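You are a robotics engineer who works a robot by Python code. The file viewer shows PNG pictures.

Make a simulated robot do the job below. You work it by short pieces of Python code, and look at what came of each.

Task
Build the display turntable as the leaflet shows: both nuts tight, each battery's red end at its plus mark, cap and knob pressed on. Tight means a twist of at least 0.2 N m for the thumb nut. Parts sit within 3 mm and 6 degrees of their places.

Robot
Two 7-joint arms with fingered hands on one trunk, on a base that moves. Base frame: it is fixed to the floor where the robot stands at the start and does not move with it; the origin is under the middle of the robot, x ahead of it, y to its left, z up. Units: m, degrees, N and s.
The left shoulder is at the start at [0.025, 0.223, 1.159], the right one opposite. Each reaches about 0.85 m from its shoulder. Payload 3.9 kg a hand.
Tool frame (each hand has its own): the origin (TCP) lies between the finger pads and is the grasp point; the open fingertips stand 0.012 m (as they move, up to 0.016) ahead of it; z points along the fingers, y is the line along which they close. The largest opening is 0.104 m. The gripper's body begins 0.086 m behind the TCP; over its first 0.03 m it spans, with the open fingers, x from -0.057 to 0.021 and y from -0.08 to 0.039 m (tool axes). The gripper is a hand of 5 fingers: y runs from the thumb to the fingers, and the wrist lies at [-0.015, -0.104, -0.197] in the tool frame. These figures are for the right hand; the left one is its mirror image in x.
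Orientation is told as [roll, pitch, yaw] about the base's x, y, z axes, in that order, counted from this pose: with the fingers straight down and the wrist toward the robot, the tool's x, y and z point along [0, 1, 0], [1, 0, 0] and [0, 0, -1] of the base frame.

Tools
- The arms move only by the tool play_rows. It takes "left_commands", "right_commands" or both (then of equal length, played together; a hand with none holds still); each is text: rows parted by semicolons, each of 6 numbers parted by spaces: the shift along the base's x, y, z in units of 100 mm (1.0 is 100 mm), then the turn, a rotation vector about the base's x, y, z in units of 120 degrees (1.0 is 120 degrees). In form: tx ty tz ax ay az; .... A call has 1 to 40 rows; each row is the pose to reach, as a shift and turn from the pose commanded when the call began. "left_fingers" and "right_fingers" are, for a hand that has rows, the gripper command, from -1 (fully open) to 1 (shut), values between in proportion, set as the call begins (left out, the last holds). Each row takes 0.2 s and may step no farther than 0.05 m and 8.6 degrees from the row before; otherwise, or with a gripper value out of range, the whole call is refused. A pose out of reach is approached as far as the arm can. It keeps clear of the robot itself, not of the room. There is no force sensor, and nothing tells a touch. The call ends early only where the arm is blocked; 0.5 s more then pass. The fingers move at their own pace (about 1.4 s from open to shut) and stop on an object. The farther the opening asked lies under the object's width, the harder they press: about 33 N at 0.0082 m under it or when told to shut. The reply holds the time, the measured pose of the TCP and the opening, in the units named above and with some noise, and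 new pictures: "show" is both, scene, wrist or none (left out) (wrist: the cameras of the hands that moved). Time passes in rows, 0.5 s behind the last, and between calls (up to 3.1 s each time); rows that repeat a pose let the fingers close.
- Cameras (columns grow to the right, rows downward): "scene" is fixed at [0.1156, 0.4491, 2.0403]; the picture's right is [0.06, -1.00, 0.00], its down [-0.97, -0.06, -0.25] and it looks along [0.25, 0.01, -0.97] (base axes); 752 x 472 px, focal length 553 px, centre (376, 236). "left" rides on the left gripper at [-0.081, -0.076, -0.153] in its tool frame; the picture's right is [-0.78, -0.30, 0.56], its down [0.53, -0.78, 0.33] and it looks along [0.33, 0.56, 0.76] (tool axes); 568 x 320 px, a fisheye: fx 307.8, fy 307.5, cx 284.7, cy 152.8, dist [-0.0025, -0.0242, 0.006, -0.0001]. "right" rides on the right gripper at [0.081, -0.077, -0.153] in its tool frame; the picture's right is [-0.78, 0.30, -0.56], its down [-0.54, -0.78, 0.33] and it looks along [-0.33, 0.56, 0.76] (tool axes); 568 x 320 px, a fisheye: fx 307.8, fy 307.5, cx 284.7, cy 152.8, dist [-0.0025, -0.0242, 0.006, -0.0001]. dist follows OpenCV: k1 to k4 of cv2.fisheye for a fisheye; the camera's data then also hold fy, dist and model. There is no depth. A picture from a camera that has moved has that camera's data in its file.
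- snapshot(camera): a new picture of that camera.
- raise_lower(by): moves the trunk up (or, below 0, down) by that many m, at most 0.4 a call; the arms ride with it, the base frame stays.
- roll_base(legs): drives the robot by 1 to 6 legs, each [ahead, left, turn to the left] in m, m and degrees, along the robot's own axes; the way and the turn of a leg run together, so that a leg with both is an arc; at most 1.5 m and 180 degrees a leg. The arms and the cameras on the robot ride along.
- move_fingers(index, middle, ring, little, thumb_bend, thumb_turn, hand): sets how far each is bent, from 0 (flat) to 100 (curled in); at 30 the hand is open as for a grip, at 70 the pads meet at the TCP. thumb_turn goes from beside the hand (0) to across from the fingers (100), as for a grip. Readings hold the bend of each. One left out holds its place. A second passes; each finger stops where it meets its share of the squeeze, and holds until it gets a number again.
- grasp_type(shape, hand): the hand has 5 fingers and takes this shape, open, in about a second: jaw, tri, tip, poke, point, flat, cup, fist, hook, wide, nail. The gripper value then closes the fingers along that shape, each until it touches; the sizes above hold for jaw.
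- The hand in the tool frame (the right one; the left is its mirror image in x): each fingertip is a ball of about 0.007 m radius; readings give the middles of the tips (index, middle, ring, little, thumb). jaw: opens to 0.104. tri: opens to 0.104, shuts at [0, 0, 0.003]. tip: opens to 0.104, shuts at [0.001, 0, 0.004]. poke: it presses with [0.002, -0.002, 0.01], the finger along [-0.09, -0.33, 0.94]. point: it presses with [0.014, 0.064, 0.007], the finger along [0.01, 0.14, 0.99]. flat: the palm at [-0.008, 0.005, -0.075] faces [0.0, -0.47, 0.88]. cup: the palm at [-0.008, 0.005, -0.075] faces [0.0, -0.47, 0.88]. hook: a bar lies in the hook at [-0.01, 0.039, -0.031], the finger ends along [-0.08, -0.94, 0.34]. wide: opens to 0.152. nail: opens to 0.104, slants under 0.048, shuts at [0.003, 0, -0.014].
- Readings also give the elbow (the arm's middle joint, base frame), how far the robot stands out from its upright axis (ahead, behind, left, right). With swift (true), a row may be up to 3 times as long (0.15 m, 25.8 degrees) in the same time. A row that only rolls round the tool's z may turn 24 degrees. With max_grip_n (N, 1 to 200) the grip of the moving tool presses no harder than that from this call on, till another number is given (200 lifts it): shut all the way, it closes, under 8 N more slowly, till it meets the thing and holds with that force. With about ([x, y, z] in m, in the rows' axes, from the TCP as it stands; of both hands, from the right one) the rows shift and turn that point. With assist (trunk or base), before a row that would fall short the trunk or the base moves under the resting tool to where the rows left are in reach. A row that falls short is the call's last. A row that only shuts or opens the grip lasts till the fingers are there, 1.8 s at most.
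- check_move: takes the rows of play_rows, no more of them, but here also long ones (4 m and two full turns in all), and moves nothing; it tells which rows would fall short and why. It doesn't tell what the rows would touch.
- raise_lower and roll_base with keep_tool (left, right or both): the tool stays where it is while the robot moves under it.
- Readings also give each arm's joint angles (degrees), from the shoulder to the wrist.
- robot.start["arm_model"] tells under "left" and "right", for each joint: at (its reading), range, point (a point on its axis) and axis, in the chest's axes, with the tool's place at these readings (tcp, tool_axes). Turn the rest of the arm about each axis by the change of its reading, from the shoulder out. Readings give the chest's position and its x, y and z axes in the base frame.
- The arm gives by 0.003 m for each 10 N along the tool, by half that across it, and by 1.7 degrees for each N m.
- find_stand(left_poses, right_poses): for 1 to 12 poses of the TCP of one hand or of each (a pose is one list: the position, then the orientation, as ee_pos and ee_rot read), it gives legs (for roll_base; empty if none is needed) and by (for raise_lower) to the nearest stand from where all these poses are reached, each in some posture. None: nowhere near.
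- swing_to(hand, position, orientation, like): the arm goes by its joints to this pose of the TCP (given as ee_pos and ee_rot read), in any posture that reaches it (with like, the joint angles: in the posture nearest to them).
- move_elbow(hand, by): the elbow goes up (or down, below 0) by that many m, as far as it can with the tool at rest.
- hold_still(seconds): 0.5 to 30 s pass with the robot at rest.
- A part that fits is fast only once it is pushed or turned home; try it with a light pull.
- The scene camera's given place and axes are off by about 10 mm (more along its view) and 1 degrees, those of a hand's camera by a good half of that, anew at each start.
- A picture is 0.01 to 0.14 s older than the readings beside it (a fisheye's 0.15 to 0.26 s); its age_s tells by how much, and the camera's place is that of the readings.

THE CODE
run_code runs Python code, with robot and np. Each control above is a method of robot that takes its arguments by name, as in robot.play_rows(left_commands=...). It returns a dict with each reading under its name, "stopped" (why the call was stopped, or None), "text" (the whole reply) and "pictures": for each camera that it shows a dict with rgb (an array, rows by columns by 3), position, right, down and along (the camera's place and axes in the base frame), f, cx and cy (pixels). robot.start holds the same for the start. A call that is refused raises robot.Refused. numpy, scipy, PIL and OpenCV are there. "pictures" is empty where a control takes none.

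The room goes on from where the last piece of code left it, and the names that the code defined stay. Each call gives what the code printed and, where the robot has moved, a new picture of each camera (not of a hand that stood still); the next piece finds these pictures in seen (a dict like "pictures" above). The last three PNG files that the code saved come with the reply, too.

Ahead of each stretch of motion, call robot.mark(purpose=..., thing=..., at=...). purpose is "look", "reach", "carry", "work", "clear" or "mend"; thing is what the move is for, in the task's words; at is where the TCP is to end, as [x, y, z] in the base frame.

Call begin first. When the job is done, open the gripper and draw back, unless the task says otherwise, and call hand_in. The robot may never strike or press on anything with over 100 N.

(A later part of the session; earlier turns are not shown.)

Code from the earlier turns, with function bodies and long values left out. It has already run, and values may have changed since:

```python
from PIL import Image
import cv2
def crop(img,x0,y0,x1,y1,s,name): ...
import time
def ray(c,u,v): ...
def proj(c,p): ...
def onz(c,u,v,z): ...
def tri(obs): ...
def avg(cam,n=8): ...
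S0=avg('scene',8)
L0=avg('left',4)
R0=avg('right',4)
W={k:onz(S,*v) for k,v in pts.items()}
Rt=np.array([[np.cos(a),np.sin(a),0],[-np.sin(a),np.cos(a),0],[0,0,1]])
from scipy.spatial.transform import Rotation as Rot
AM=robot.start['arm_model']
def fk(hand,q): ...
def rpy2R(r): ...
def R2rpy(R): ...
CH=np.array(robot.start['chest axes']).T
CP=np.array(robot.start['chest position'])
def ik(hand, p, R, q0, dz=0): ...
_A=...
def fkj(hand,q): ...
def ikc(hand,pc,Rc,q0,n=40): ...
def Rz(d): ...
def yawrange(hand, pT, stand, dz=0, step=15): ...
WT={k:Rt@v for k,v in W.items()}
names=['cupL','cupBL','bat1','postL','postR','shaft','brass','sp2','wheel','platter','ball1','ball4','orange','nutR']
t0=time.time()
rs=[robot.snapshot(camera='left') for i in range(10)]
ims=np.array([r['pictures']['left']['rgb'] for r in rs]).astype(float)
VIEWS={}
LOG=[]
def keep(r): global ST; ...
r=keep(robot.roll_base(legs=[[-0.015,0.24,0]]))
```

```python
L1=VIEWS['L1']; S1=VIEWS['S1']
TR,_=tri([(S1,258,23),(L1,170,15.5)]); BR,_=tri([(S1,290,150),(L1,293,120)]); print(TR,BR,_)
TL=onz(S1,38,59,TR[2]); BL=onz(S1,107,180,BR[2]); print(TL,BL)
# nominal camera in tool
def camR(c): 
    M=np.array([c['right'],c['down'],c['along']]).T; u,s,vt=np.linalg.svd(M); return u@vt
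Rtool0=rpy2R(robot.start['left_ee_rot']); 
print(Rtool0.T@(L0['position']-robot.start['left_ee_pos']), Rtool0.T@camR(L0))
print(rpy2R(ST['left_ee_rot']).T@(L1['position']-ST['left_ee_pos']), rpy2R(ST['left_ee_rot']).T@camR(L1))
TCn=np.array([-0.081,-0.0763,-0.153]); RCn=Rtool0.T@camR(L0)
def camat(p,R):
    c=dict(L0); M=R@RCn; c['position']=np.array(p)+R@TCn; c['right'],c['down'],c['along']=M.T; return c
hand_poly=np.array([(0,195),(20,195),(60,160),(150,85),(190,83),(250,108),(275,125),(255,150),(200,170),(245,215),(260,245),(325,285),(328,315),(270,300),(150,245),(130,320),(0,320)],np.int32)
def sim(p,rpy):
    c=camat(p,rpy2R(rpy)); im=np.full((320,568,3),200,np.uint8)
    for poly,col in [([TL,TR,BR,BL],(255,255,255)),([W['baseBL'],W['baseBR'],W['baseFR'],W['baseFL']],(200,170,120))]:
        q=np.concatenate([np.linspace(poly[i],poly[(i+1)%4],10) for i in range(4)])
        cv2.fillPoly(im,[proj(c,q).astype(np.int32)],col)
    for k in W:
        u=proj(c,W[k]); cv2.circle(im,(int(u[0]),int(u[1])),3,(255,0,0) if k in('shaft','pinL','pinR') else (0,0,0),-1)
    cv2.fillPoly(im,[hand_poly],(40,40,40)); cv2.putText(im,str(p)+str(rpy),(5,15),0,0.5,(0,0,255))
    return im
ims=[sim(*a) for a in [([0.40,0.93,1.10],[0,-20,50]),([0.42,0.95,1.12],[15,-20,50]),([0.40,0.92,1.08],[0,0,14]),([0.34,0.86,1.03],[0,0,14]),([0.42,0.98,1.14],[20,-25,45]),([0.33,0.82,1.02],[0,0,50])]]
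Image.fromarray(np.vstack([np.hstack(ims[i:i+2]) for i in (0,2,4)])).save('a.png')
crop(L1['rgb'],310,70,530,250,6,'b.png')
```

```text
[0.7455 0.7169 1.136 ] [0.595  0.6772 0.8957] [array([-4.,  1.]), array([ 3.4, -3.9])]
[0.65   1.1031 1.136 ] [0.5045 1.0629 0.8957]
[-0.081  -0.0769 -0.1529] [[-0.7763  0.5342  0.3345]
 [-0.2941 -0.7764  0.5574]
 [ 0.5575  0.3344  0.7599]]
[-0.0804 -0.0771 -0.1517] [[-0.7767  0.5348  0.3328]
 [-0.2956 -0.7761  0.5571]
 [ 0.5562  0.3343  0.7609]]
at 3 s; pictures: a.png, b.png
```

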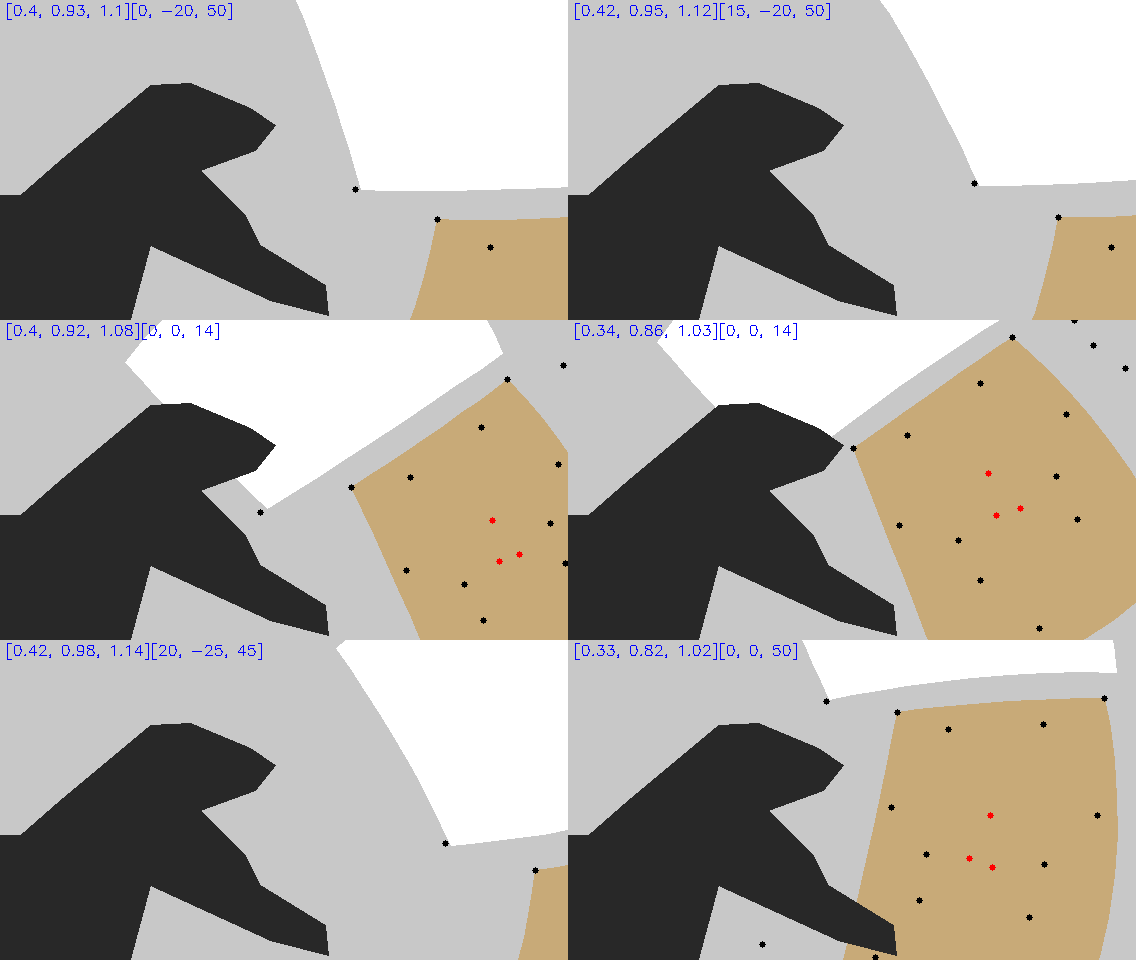

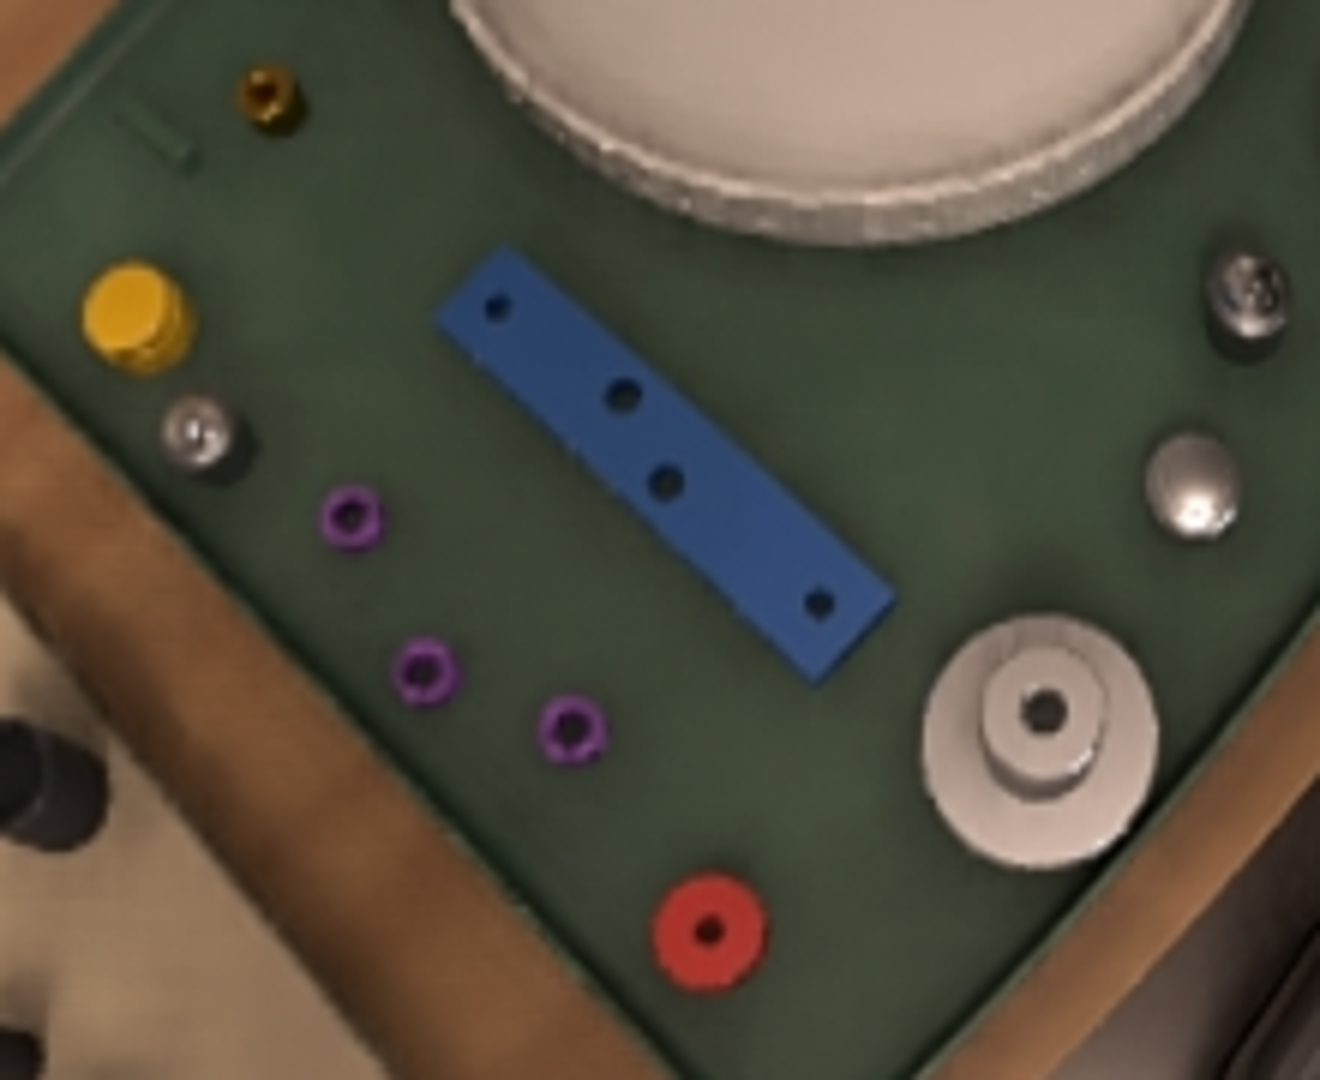

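```python
mask=np.zeros((320,568),np.uint8); cv2.fillPoly(mask,[hand_poly],1)
gp=np.array([BL+(BR-BL)*a+(TL-BL)*b for a in np.linspace(0.02,0.98,9) for b in np.linspace(0.02,0.83,6)])
rng=np.random.default_rng(0); best=[]
for i in range(40000):
    p=np.array([rng.uniform(.28,.45),rng.uniform(.62,.95),rng.uniform(1.02,1.2)]); rp=[rng.uniform(-35,35),rng.uniform(-50,10),rng.uniform(-20,80)]
    R=rpy2R(rp); c=camat(p,R); u=proj(c,gp)
    if u[:,0].min()<0 or u[:,0].max()>567 or u[:,1].min()<0 or u[:,1].max()>319: continue
    if mask[u[:,1].astype(int),u[:,0].astype(int)].sum()>0: continue
    ar=cv2.contourArea(cv2.convexHull(u.astype(np.float32)))
    tilt=np.degrees(np.arccos(-R[2,2]))
    best.append((ar-tilt*200,ar,tilt,p.round(3).tolist(),np.round(rp).tolist()))
best.sort(reverse=True)
for b in best[:8]: print(b)
ims=[sim(b[3],b[4]) for b in best[:4]]
Image.fromarray(np.vstack([np.hstack(ims[i:i+2]) for i in (0,2)])).save('a.png')
```

```text
(np.float64(47919.76050251449), 54622.37214317423, np.float64(33.513058203298726), [0.411, 0.867, 1.069], [-20.0, -28.0, 52.0])
(np.float64(46551.812630548695), 51986.34372505754, np.float64(27.17265547254423), [0.431, 0.792, 1.064], [-16.0, -22.0, 62.0])
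(np.float64(45444.46233384434), 53187.056915611465, np.float64(38.7129729088356), [0.416, 0.817, 1.047], [-23.0, -32.0, 63.0])
(np.float64(44328.090727013725), 52161.56624596182, np.float64(39.16737759474045), [0.448, 0.8, 1.084], [-26.0, -30.0, 73.0])
(np.float64(44232.99905607559), 46142.077899159725, np.float64(9.545394215420684), [0.412, 0.869, 1.148], [-7.0, -6.0, 50.0])
(np.float64(43596.80192072266), 49075.29074755922, np.float64(27.392444134182817), [0.426, 0.82, 1.111], [-10.0, -26.0, 57.0])
(np.float64(43505.20038465622), 48088.56274481365, np.float64(22.916811800787148), [0.413, 0.822, 1.105], [-14.0, -18.0, 58.0])
(np.float64(42061.08888906538), 43998.789746264374, np.float64(9.688504285994975), [0.425, 0.839, 1.152], [-9.0, -4.0, 54.0])
at 3 s; pictures: a.png
```

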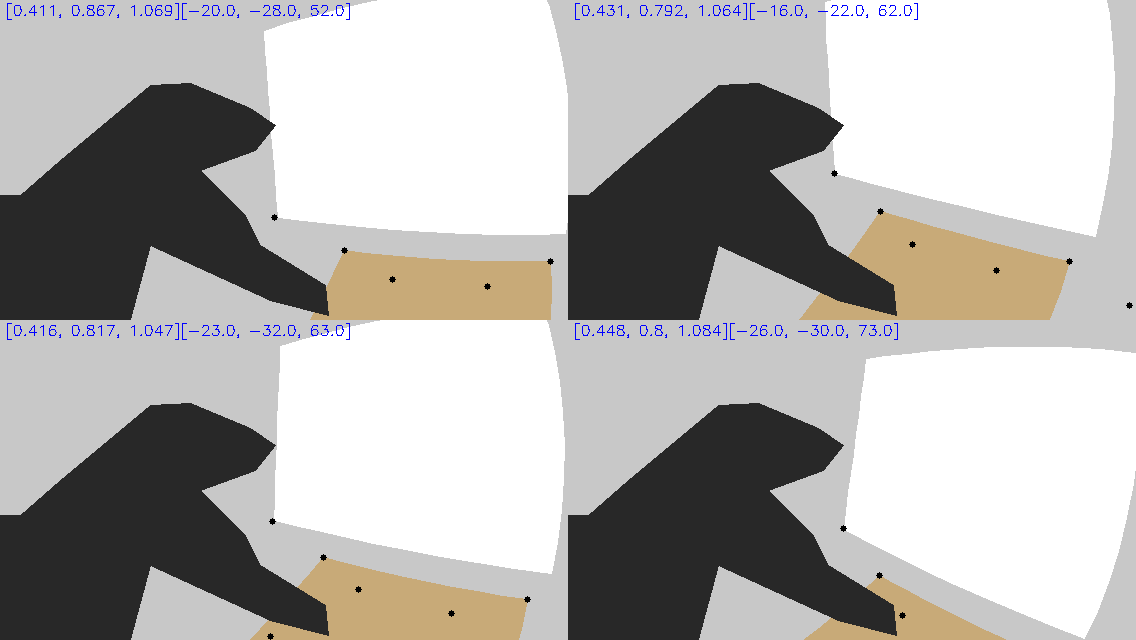

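```python
from scipy.spatial.transform import Slerp
CMD={'left':[np.array(ST['left_ee_pos']),rpy2R([0,0.05,0])],'right':[np.array(ST['right_ee_pos']),rpy2R([0,0.05,0])]}
def asR(o):
    o=np.asarray(o,float)
    if o.shape==(3,3): return o
    if o.shape==(): return rpy2R([0,0,float(o)])
    return rpy2R(o)
def plan(start,wps,vmax=0.04,wmax=7.5,vend=None,blend=0.0,n=None):
    """smooth rows through waypoints; wps = [(p,ori[,vmax])]; returns list of (p,R)"""
    Ps=[start[0]];Rs=[start[1]];Vs=[]
    for w in wps:
        Ps.append(np.array(w[0],float)); Rs.append(Rs[-1] if w[1] is None else asR(w[1])); Vs.append(w[2] if len(w)>2 else vmax)
    dp=[];dR=[];du=[]
    for i in range(len(Vs)):
        rv=Rot.from_matrix(Rs[i+1]@Rs[i].T).as_rotvec()
        T=max(np.linalg.norm(Ps[i+1]-Ps[i])/Vs[i],np.degrees(np.linalg.norm(rv))/wmax,1e-3)
        du.append(T); dR.append(rv)
    cu=np.r_[0,np.cumsum(du)]; T=cu[-1]
    def at(u):
        u=min(max(u,0),T); i=min(np.searchsorted(cu,u,side='right')-1,len(du)-1); s=(u-cu[i])/du[i]
        return Ps[i]+s*(Ps[i+1]-Ps[i]), Rot.from_rotvec(dR[i]*s).as_matrix()@Rs[i]
    # box filter of width w rounds corners and gives ramps
    w=min(1.5,T)+blend
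    N=int(np.ceil(T+w-1e-6)) if n is None else n
    N=max(N,1); rows=[]
    for k in range(1,N+1):
        u=k/N*(T+w)
        ss=[at(x) for x in np.linspace(u-w,u,9)]
        rows.append((np.mean([s[0] for s in ss],0),Rot.from_matrix([s[1] for s in ss]).mean().as_matrix()))
    rows[-1]=(Ps[-1],Rs[-1])
    return rows
def rowtext(start,rows):
    out=[]
    for p,R in rows:
        v=np.r_[(p-start[0])*10,np.degrees(Rot.from_matrix(R@start[1].T).as_rotvec())/120]
        out.append(' '.join('%.5f'%x for x in v))
    return '; '.join(out)
def brief(r,h='left'):
    e=(np.array(r[h+'_ee_pos'])-CMD[h][0])*1000
    er=np.degrees(Rot.from_matrix(rpy2R(r[h+'_ee_rot'])@CMD[h][1].T).as_rotvec())
    print('t',r['time_s'],h,'pos',r[h+'_ee_pos'],'rot',r[h+'_ee_rot'],'err mm',e.round(1),'deg',er.round(1),'w',r[h+'_gripper_width'],'| stopped:',r['stopped'])
    print('   q',r[h+'_joint angles'],'elbow',r[h+'_elbow'],'chest',r['chest position'],'bend',r[h+'_bend'])
def play(rows,g=None,hand='left',other=None,**kw):
    a={hand+'_commands':rowtext(CMD[hand],rows)}
    if g is not None:a[hand+'_fingers']=float(g)
    oh='right' if hand=='left' else 'left'
    if other is not None: a[oh+'_commands']=rowtext(CMD[oh],other)
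    r=keep(robot.play_rows(**a,**kw))
    CMD[hand]=[rows[-1][0].copy(),rows[-1][1].copy()]
    if other is not None: CMD[oh]=[other[-1][0].copy(),other[-1][1].copy()]
    brief(r,hand)
    if r['stopped']:
        print(r['text']); raise RuntimeError('stopped: '+str(r['stopped']))
    return r
def go(wps,g=None,hold=0,hand='left',vmax=0.04,blend=0.0,wmax=7.5,**kw):
    rows=plan(CMD[hand],wps,vmax=vmax,blend=blend,wmax=wmax); rows+= [rows[-1]]*hold
    return play(rows,g,hand,**kw)
def chk(wps,hand='left'):
    rows=plan(CMD[hand],wps)
    print(len(rows),robot.check_move(**{hand+'_commands':rowtext(CMD[hand],rows)})['text'].split('\n')[0:3])
def view(name,n=6,cam='left'):
    c=avg(cam,n); c['st']=LOG[-1]; c['cmd']=[CMD['left'][0].copy(),CMD['left'][1].copy()]; VIEWS[name]=c; return c
VIEWS['L0']['st']={k:v for k,v in robot.start.items() if k!='pictures'}; VIEWS['L1']['st']=LOG[-1]
wl=[([0.42,0.83,1.08],[-15,-20,55])]
chk(wl)
rl=plan(CMD['left'],wl); rr=plan(CMD['right'],[([0.29,-0.09,1.13],[0,0,0])])
n=max(len(rl),len(rr)); rl=plan(CMD['left'],wl,n=n); rr=plan(CMD['right'],[([0.29,-0.09,1.13],[0,0,0])],n=n)
robot.mark(purpose="look",thing="leaflet",at=[0.42,0.83,1.08])
r=play(rl,other=rr); brief(r,'right')
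c=view('L2',10)
crop(c['rgb'],250,0,568,260,4.5,'a.png')
```

```text
10 ['every row is in reach', 'left fingertips at the last pose, as now bent (base frame): [[0.457, 0.87, 1.099], [0.445, 0.882, 1.094], [0.431, 0.893, 1.094], [0.411, 0.898, 1.107], [0.389, 0.784, 1.059]]']
t 5.9 left pos [0.4187, 0.8292, 1.0832] rot [-15.2, -20.1, 55.1] err mm [-1.3 -0.8  3.2] deg [-0.  -0.2  0. ] w 0.1035 | stopped: None
   q [14.0, 61.1, 27.5, 112.2, 29.9, -89.2, 50.1] elbow [0.0529, 0.7525, 1.0149] chest [-0.0315, 0.2387, 1.1598] bend [30.0, 30.0, 30.0, 30.0, 30.0, 97.0]
t 5.9 right pos [0.2896, -0.0928, 1.1311] rot [-0.1, 0.0, 0.1] err mm [-0.4 -2.8  1.1] deg [-0.1 -0.   0.1] w 0.1034 | stopped: None
   q [116.4, 89.8, -69.5, 135.9, -84.9, 95.0, -133.8] elbow [0.0267, -0.3112, 1.1716] chest [-0.0315, 0.2387, 1.1598] bend [30.0, 30.0, 30.0, 30.0, 30.0, 97.0]
at 6 s; pictures: scene, right, left, a.png
```

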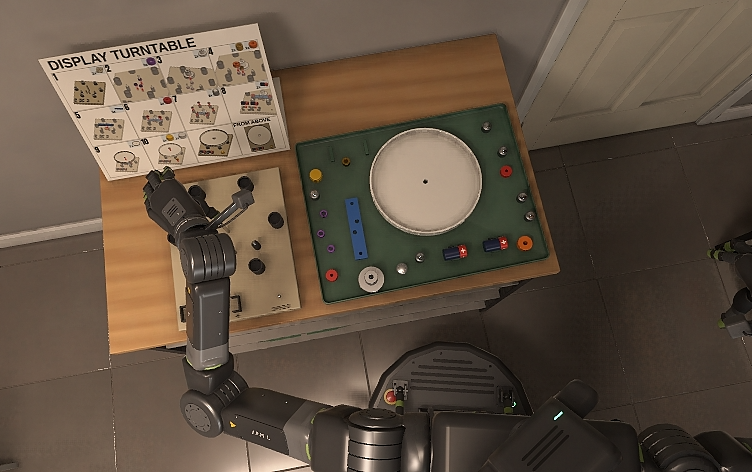

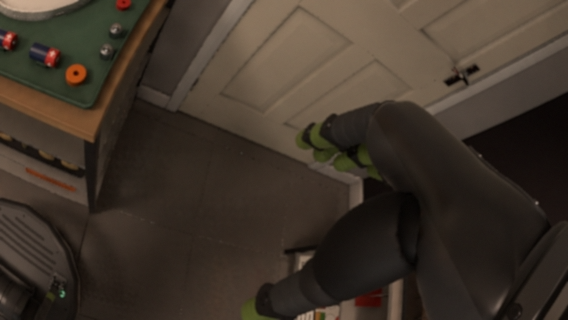

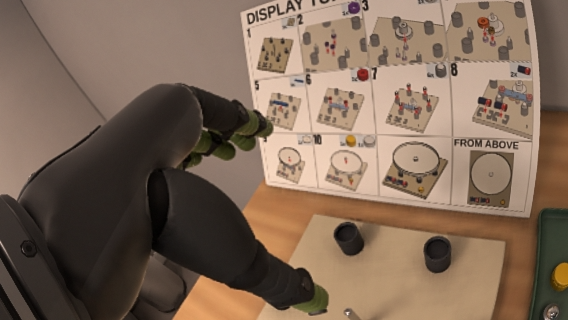

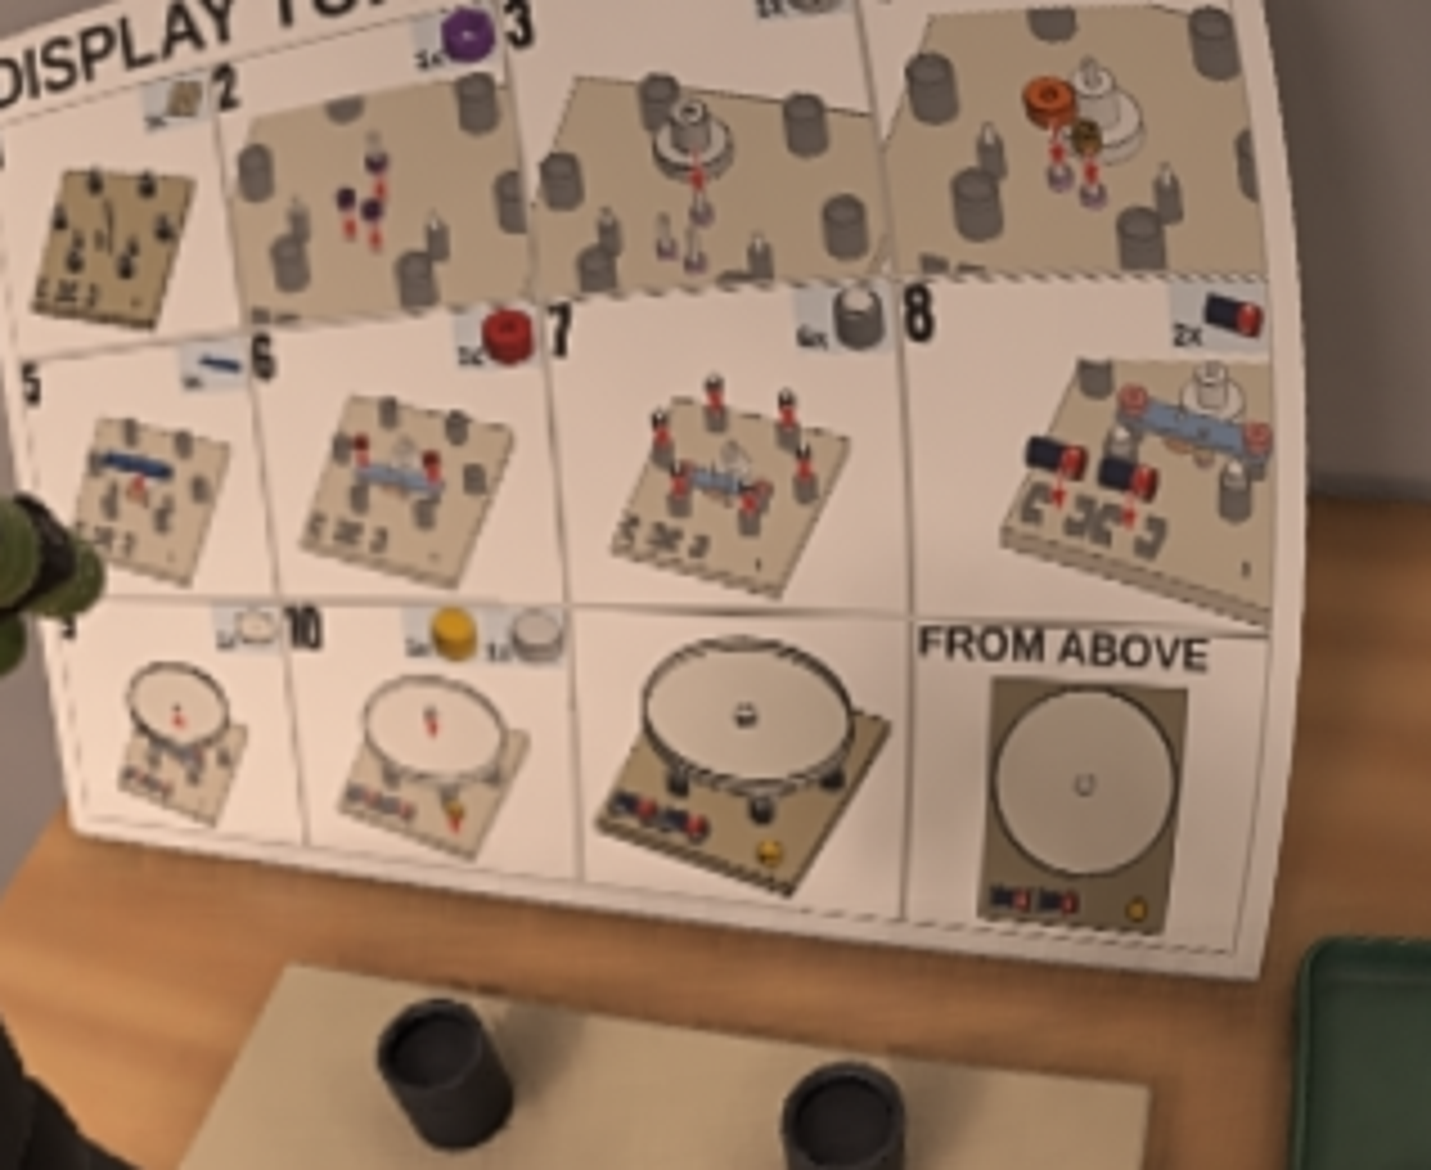

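```python
def toolof(c):
    R=camR(c)@RCn.T; return c['position']-R@TCn, R
for nm,c in [('L0',L0),('L1',L1),('reply',seen['left']),('L2',VIEWS['L2'])]:
    p,R=toolof(c); print(nm,c['position'],p,R2rpy(R))
print(ST['text'])
c=avg('left',2); print(c['position'])
crop(VIEWS['L2']['rgb'],360,0,540,140,8,'a.png')
```

```text
L0 [0.263  0.3072 1.3016] [0.339  0.3882 1.1485] [-0.   0.1 -0. ]
L1 [0.2472 0.5461 1.3013] [0.323  0.6269 1.148 ] [-0.0789  0.1555  0.0281]
reply [0.3775 0.7003 1.2144] [0.4203 0.8279 1.0814] [-15.1604 -19.8236  54.9718]
L2 [0.3775 0.7003 1.2144] [0.4203 0.8279 1.0814] [-15.1604 -19.8236  54.9718]
time_s: 5.9
left_ee_pos: [0.4187, 0.8292, 1.0832]
left_ee_rot: [-15.2, -20.1, 55.1]
left_gripper_width: 0.1035
left_shape: jaw
left_bend: [30.0, 30.0, 30.0, 30.0, 30.0, 97.0]
left_fingertips: [[-0.0069, 0.059, 0.0026], [0.0106, 0.0585, 0.0048], [0.028, 0.06, -0.0002], [0.0431, 0.0576, -0.0193], [0.0008, -0.0589, 0.0028]]
left_joint angles: [14.0, 61.1, 27.5, 112.2, 29.9, -89.2, 50.1]
left_elbow: [0.0529, 0.7525, 1.0149]
right_ee_pos: [0.2896, -0.0928, 1.1311]
right_ee_rot: [-0.1, 0.0, 0.1]
right_gripper_width: 0.1034
right_shape: jaw
right_bend: [30.0, 30.0, 30.0, 30.0, 30.0, 97.0]
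right_fingertips: [[0.0062, 0.0584, 0.0029], [-0.0112, 0.0587, 0.0041], [-0.0278, 0.0595, -0.0002], [-0.0429, 0.0566, -0.0191], [0.0005, -0.0591, 0.0023]]
right_joint angles: [116.4, 89.8, -69.5, 135.9, -84.9, 95.0, -133.8]
right_elbow: [0.0267, -0.3112, 1.1716]
left joints allow a turn about the tool's z of: [100.0, -50.0]
right joints allow a turn about the tool's z of: [310.0, -30.0]
trunk travel left (down, up): [-0.275, 0.116]
robot x, y, heading: [-0.0165, 0.2379, -0.2]
stands out: [0.485, 0.382, 0.669, 0.618]
chest position: [-0.0315, 0.2387, 1.1598]
chest axes: [[0.9988, 0.0012, -0.0499], [-0.0012, 1.0, -0.0004], [0.0499, 0.0005, 0.9988]]
[0.3775 0.7003 1.2144]
at 6 s; pictures: a.png
```

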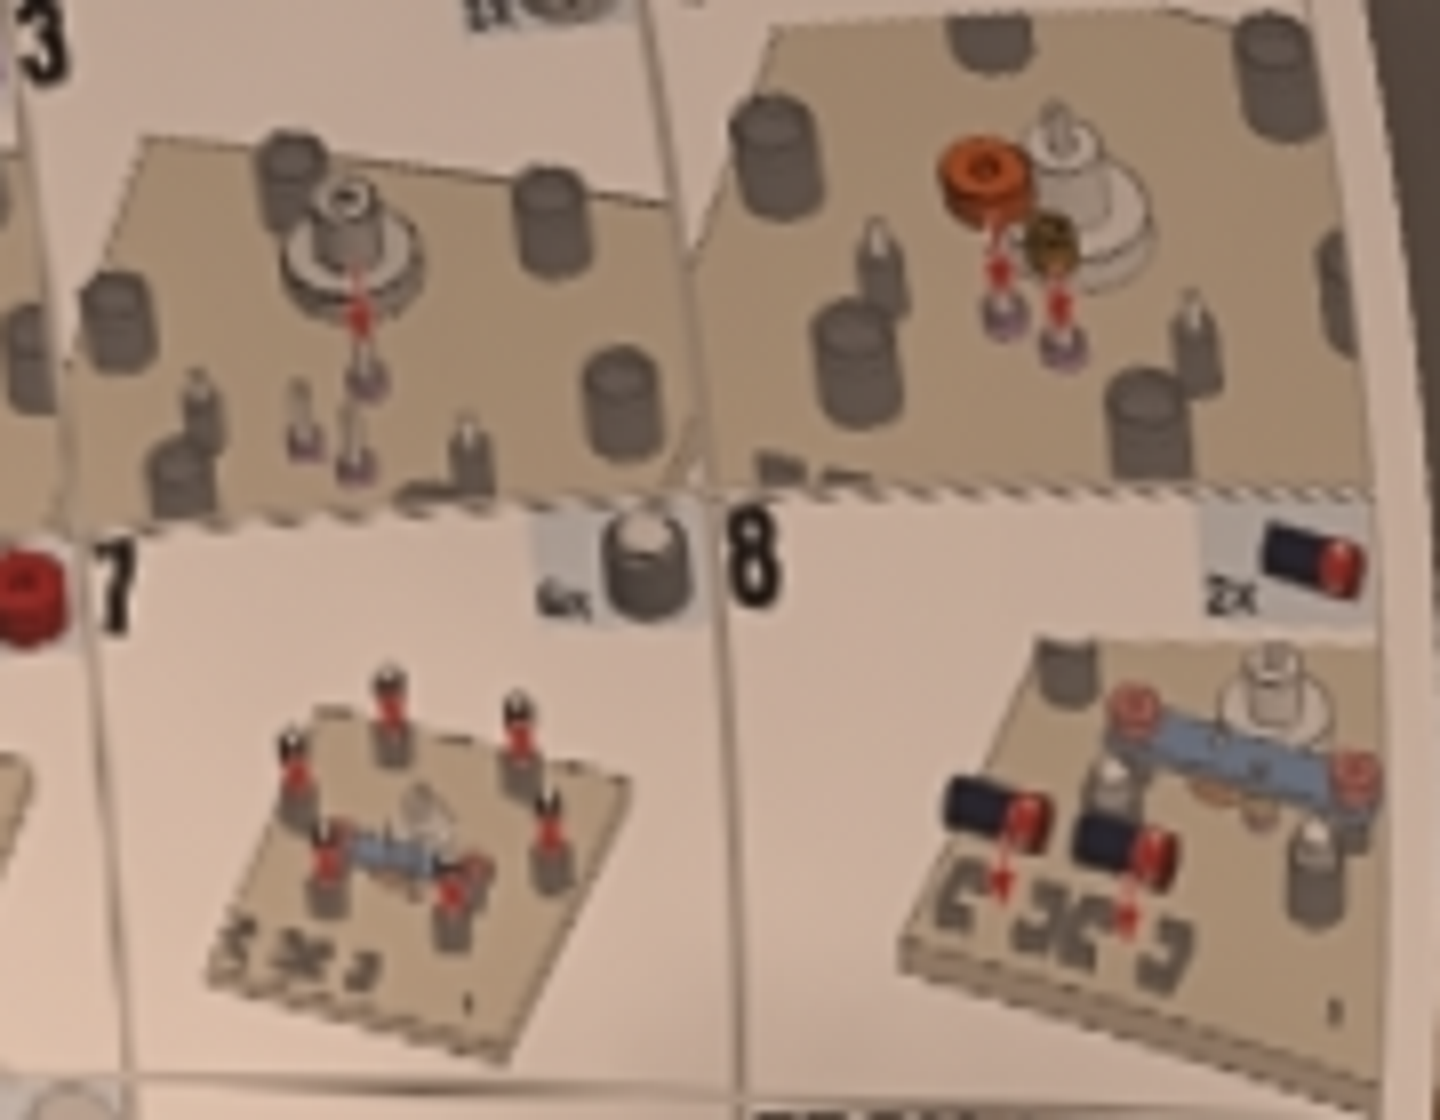

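```python
robot.mark(purpose="look",thing="base pins and cups",at=[0.31,0.79,1.0])
r=go([([0.31,0.79,1.0],40)])
c=view('L3',10); p,R=toolof(c); print(p,R2rpy(R))
crop(c['rgb'],250,0,568,320,4,'a.png')
```

```text
t 8.2 left pos [0.3105, 0.7909, 1.002] rot [-0.2, 0.1, 40.0] err mm [0.5 0.9 2. ] deg [-0.2 -0.1  0. ] w 0.1035 | stopped: None
   q [-6.1, 57.9, 45.5, 120.0, 46.1, -104.5, 33.8] elbow [-0.0033, 0.7436, 0.9943] chest [-0.0325, 0.2381, 1.1608] bend [30.0, 30.0, 30.0, 30.0, 30.0, 97.0]
[0.3103 0.7915 1.0011] [-0.1202  0.1377 39.9829]
at 8 s; pictures: scene, left, a.png
```

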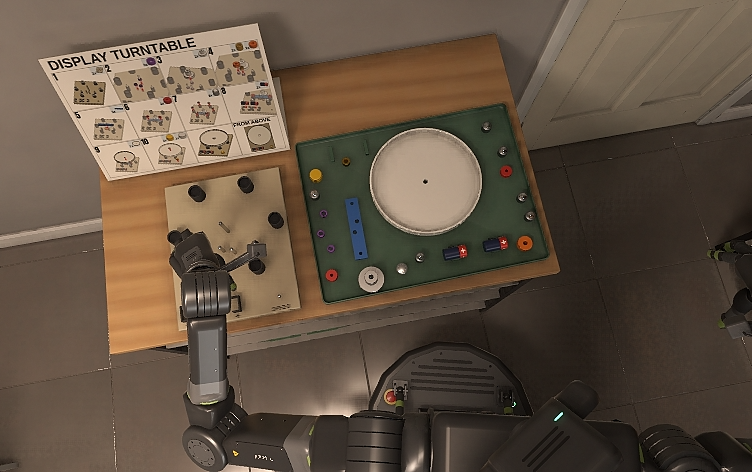

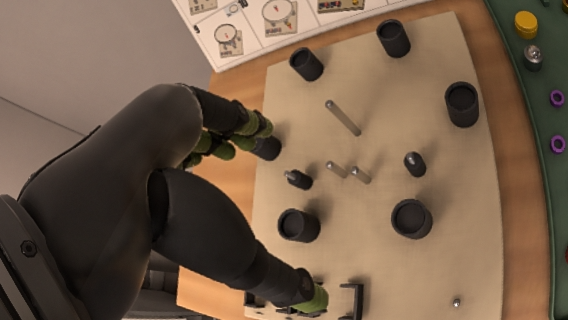

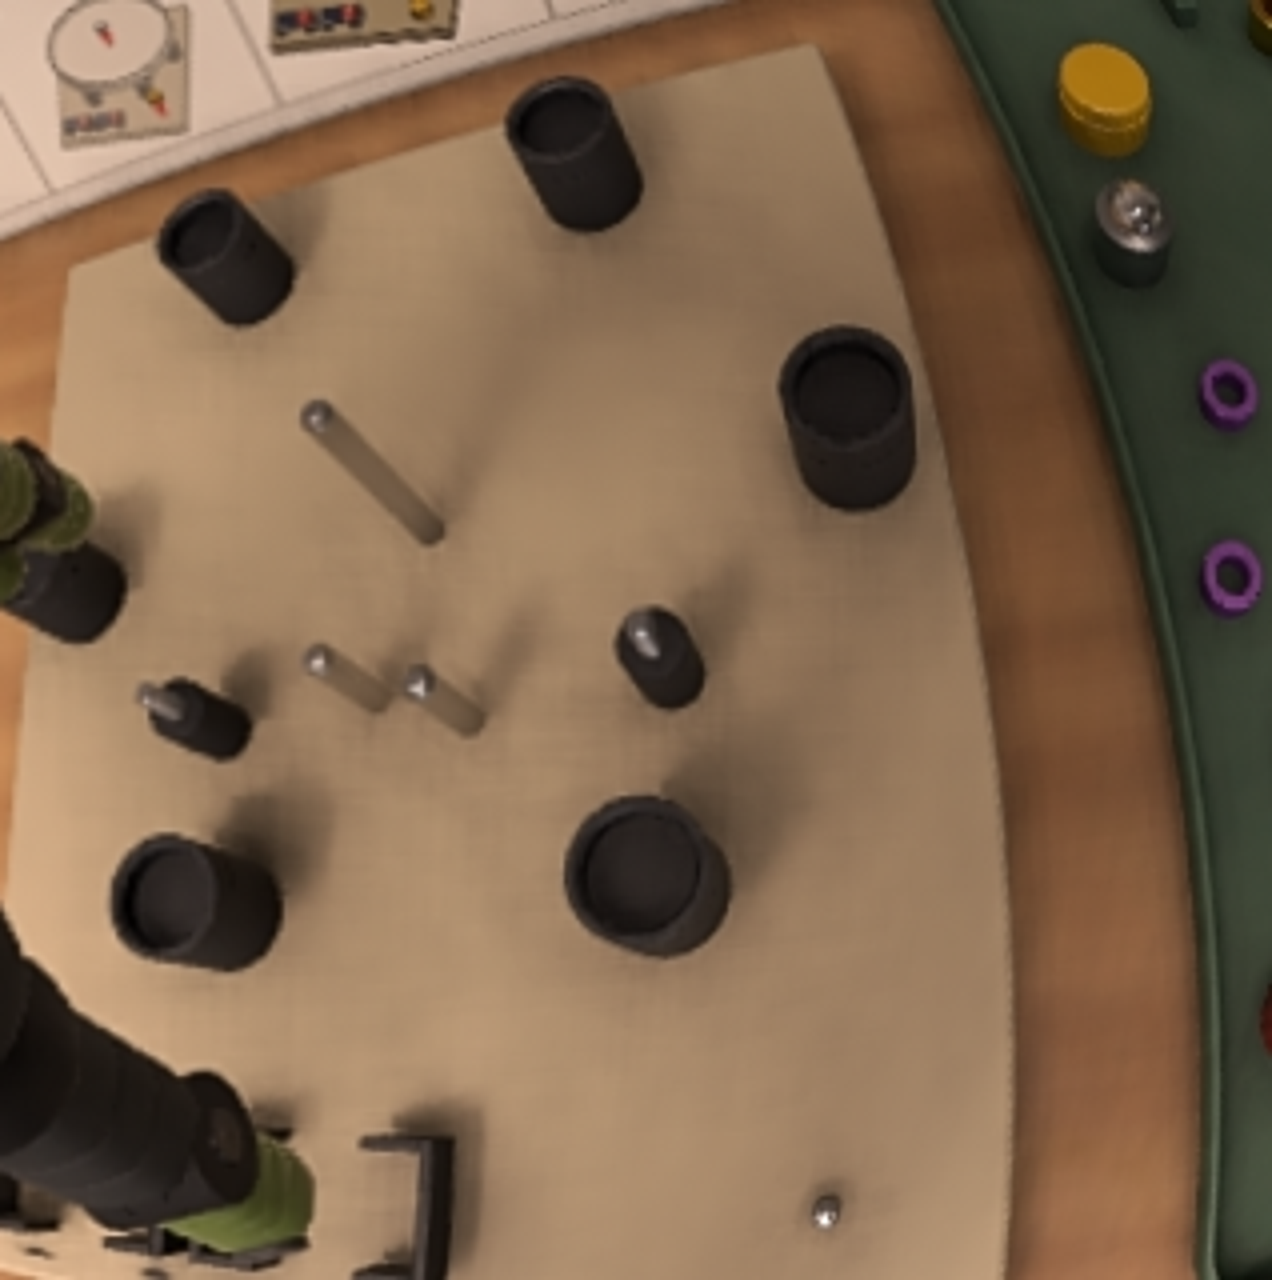

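```python
def chkp(poses):
    rows=[(np.array(p,float),asR(o)) for p,o in poses]
    t=robot.check_move(left_commands=rowtext(CMD['left'],rows))['text']
    return ' | '.join(l for l in t.split('\n') if 'fingertips' not in l)
for k,y in [('sp1',14),('sp3',14),('sp3',60),('pinL',14),('shaft',14),('wheel',14),('wheel',-30),('bar',-76),('nutL',14),('bat1',14),('knobpin',14),('cupBL',30),('orange',-20),('batA',14),('batB',14),('ball1',-20),('ball4',-20),('nutR',-20)]:
    print(k,y,chkp([([*W[k][:2],1.0],y),([*W[k][:2],0.895],y)]))
```

```text
sp1 14 every row is in reach
sp3 14 every row is in reach
sp3 60 every row is in reach
pinL 14 every row is in reach
shaft 14 every row is in reach
wheel 14 left hand would fall short: row 1, 2 (row 1: joint 4 at its end (1 is at the shoulder); short by 0.116 m and 9.0 degrees; the last pose is in reach with the trunk moved by 0.05 m; with assist the robot looks for a place from which the rows are in reach)
wheel -30 every row is in reach
bar -76 every row is in reach
nutL 14 left hand would fall short: row 1, 2 (row 1: joint 4 at its end (1 is at the shoulder); short by 0.023 m and 2.0 degrees; the last pose is in reach with the trunk moved by 0.05 m; with assist the robot looks for a place from which the rows are in reach)
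bat1 14 every row is in reach
knobpin 14 every row is in reach
cupBL 30 every row is in reach
orange -20 every row is in reach
batA 14 every row is in reach
batB 14 every row is in reach
ball1 -20 every row is in reach
ball4 -20 every row is in reach
nutR -20 every row is in reach
at 8 s; pictures: scene
```

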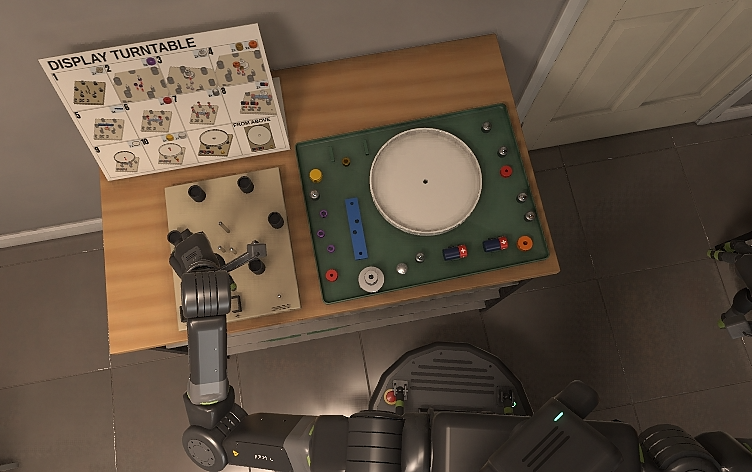

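```python
from scipy.ndimage import map_coordinates, gaussian_filter
from PIL import ImageDraw
V=VIEWS
V['S2']=avg('scene',8)
print(tri([(V['L3'],389.5,29.5),(V['L2'],436.8,247.3)]))
print(tri([(V['L3'],299.8,56.5),(V['L2'],346.8,232)]))
print('baseBR',tri([(V['L3'],453.3,10.3),(V['L2'],504.5,241),(V['L1'],289,143.8)]))
print('baseBL',tri([(V['L3'],267,66.5),(V['L2'],313.5,214.3)]))
print('shafttip',tri([(V['L3'],329,103.5),(V['L2'],348,312)]))
print('sp1',tri([(V['L3'],556.5,97.7),(V['L1'],368,155.8),(V['L0'],256,234.5)]))
print('sp2',tri([(V['L3'],557.5,143.5),(V['L1'],380.3,181.5)]))
print('knobpin',tri([(V['L3'],456,302.5),(V['L1'],373,295.5)]))
print('barhole1',tri([(V['L0'],276,206),(V['L1'],392.5,120.7)]))
print('barhole4',tri([(V['L0'],311,260),(V['L1'],446.2,170.2)]))
print('wheel',tri([(V['L0'],328.5,287.5),(V['L1'],483.5,188)]))
print('platter',tri([(V['L0'],340,127.3),(V['L1'],450,41.5)]))
```

```text
(array([0.5089, 0.7798, 0.9241]), [array([ 0.8, -0.2]), array([-0.8, -0.1])])
(array([0.4817, 0.8809, 0.9263]), [array([ 1.1, -0.3]), array([-1.1, -0.1])])
baseBR (array([0.5641, 0.7164, 0.8863]), [array([2.4, 2.2]), array([-0.7, -0. ]), array([-1.6, -0.7])])
baseBL (array([0.4943, 0.9593, 0.8965]), [array([ 0.4, -0.1]), array([-0.4, -0. ])])
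shafttip (array([0.4033, 0.8057, 0.9613]), [array([ 0.7, -0.2]), array([-0.7, -0.1])])
sp1 (array([0.465 , 0.6053, 0.8724]), [array([1. , 2.5]), array([-1.1,  0.2]), array([-0.2, -1. ])])
sp2 (array([0.421 , 0.6066, 0.8663]), [array([-0.1,  1.8]), array([-0.6, -0.9])])
knobpin (array([0.2693, 0.6833, 0.8783]), [array([-0.1,  0.2]), array([ 0.1, -0.1])])
barhole1 (array([0.4864, 0.5417, 0.8833]), [array([-0., -0.]), array([0., 0.])])
barhole4 (array([0.3739, 0.514 , 0.8825]), [array([-0. , -0.1]), array([0.1, 0.1])])
wheel (array([0.318 , 0.4873, 0.915 ]), [array([0.1, 0.2]), array([-0.1, -0.2])])
platter (array([0.5471, 0.3813, 0.8847]), [array([-0.1, -0.2]), array([0.1, 0.2])])
at 8 s; pictures: none, as the robot has not moved
```

```python
robot.mark(purpose="reach",thing="first purple spacer",at=[0.42,0.607,0.93])
r=keep(robot.raise_lower(by=0.08)); CMD['left'][0]=CMD['left'][0]+[0,0,0.08]; CMD['right'][0]=CMD['right'][0]+[0,0,0.08]; brief(r)
c=view('L4',8); p,R=toolof(c); print(p,R2rpy(R))
r=keep(robot.grasp_type(shape='nail',hand='left')); brief(r); print(r['left_fingertips'])
c=view('L4b',4); p,R=toolof(c); print(p,R2rpy(R))
r=go([([0.40,0.62,0.97],14)],g=0.4); print(r['left_fingertips'])
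c=view('L5',10); p,R=toolof(c); print(p,R2rpy(R))
crop(V['L4']['rgb'],250,0,568,320,4,'a.png')
crop(c['rgb'],150,0,568,320,3.4,'b.png')
```

```text
t 9.8 left pos [0.3093, 0.7882, 1.0807] rot [-0.4, -0.2, 40.1] err mm [-0.7 -1.8  0.7] deg [-0.2 -0.4  0.1] w 0.1035 | stopped: None
   q [3.5, 51.5, 39.7, 119.1, 38.0, -109.8, 27.5] elbow [0.0233, 0.7233, 1.0481] chest [-0.0445, 0.2389, 1.2417] bend [30.0, 30.0, 30.0, 30.0, 30.0, 97.0]
[0.3102 0.7885 1.08  ] [-0.3794 -0.0063 40.0434]
t 10.7 left pos [0.3094, 0.7885, 1.0808] rot [-0.4, -0.3, 40.0] err mm [-0.6 -1.5  0.8] deg [-0.1 -0.5 -0. ] w 0.1035 | stopped: None
   q [3.5, 51.6, 39.7, 119.0, 38.1, -109.7, 27.5] elbow [0.0233, 0.7233, 1.0481] chest [-0.0444, 0.2389, 1.2416] bend [30.0, 92.0, 94.0, 93.0, 30.0, 97.0]
[[0.0008, 0.0577, 0.0031], [0.009, -0.0027, -0.0453], [0.026, -0.007, -0.0529], [0.0363, -0.0089, -0.0566], [0.0008, -0.0589, 0.0028]]
[0.3102 0.7888 1.0801] [-0.3357 -0.0428 40.0076]
t 13.4 left pos [0.398, 0.6192, 0.9687] rot [-0.1, 0.2, 14.0] err mm [-2.  -0.8 -1.3] deg [-0.1  0.2  0. ] w 0.0306 | stopped: None
   q [7.5, 48.0, 3.0, 122.0, 34.9, -89.1, 32.9] elbow [0.0433, 0.7059, 1.0259] chest [-0.0436, 0.2383, 1.2418] bend [70.0, 93.0, 95.0, 96.0, 50.0, 100.0]
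[[-0.0021, 0.023, -0.0147], [0.0088, -0.0039, -0.047], [0.0251, -0.0069, -0.0553], [0.0359, -0.0073, -0.0619], [-0.0029, -0.0229, -0.0138]]
[0.3993 0.62   0.9669] [ 0.0657  0.1924 13.964 ]
at 13 s; pictures: scene, right, left, a.png, b.png
```

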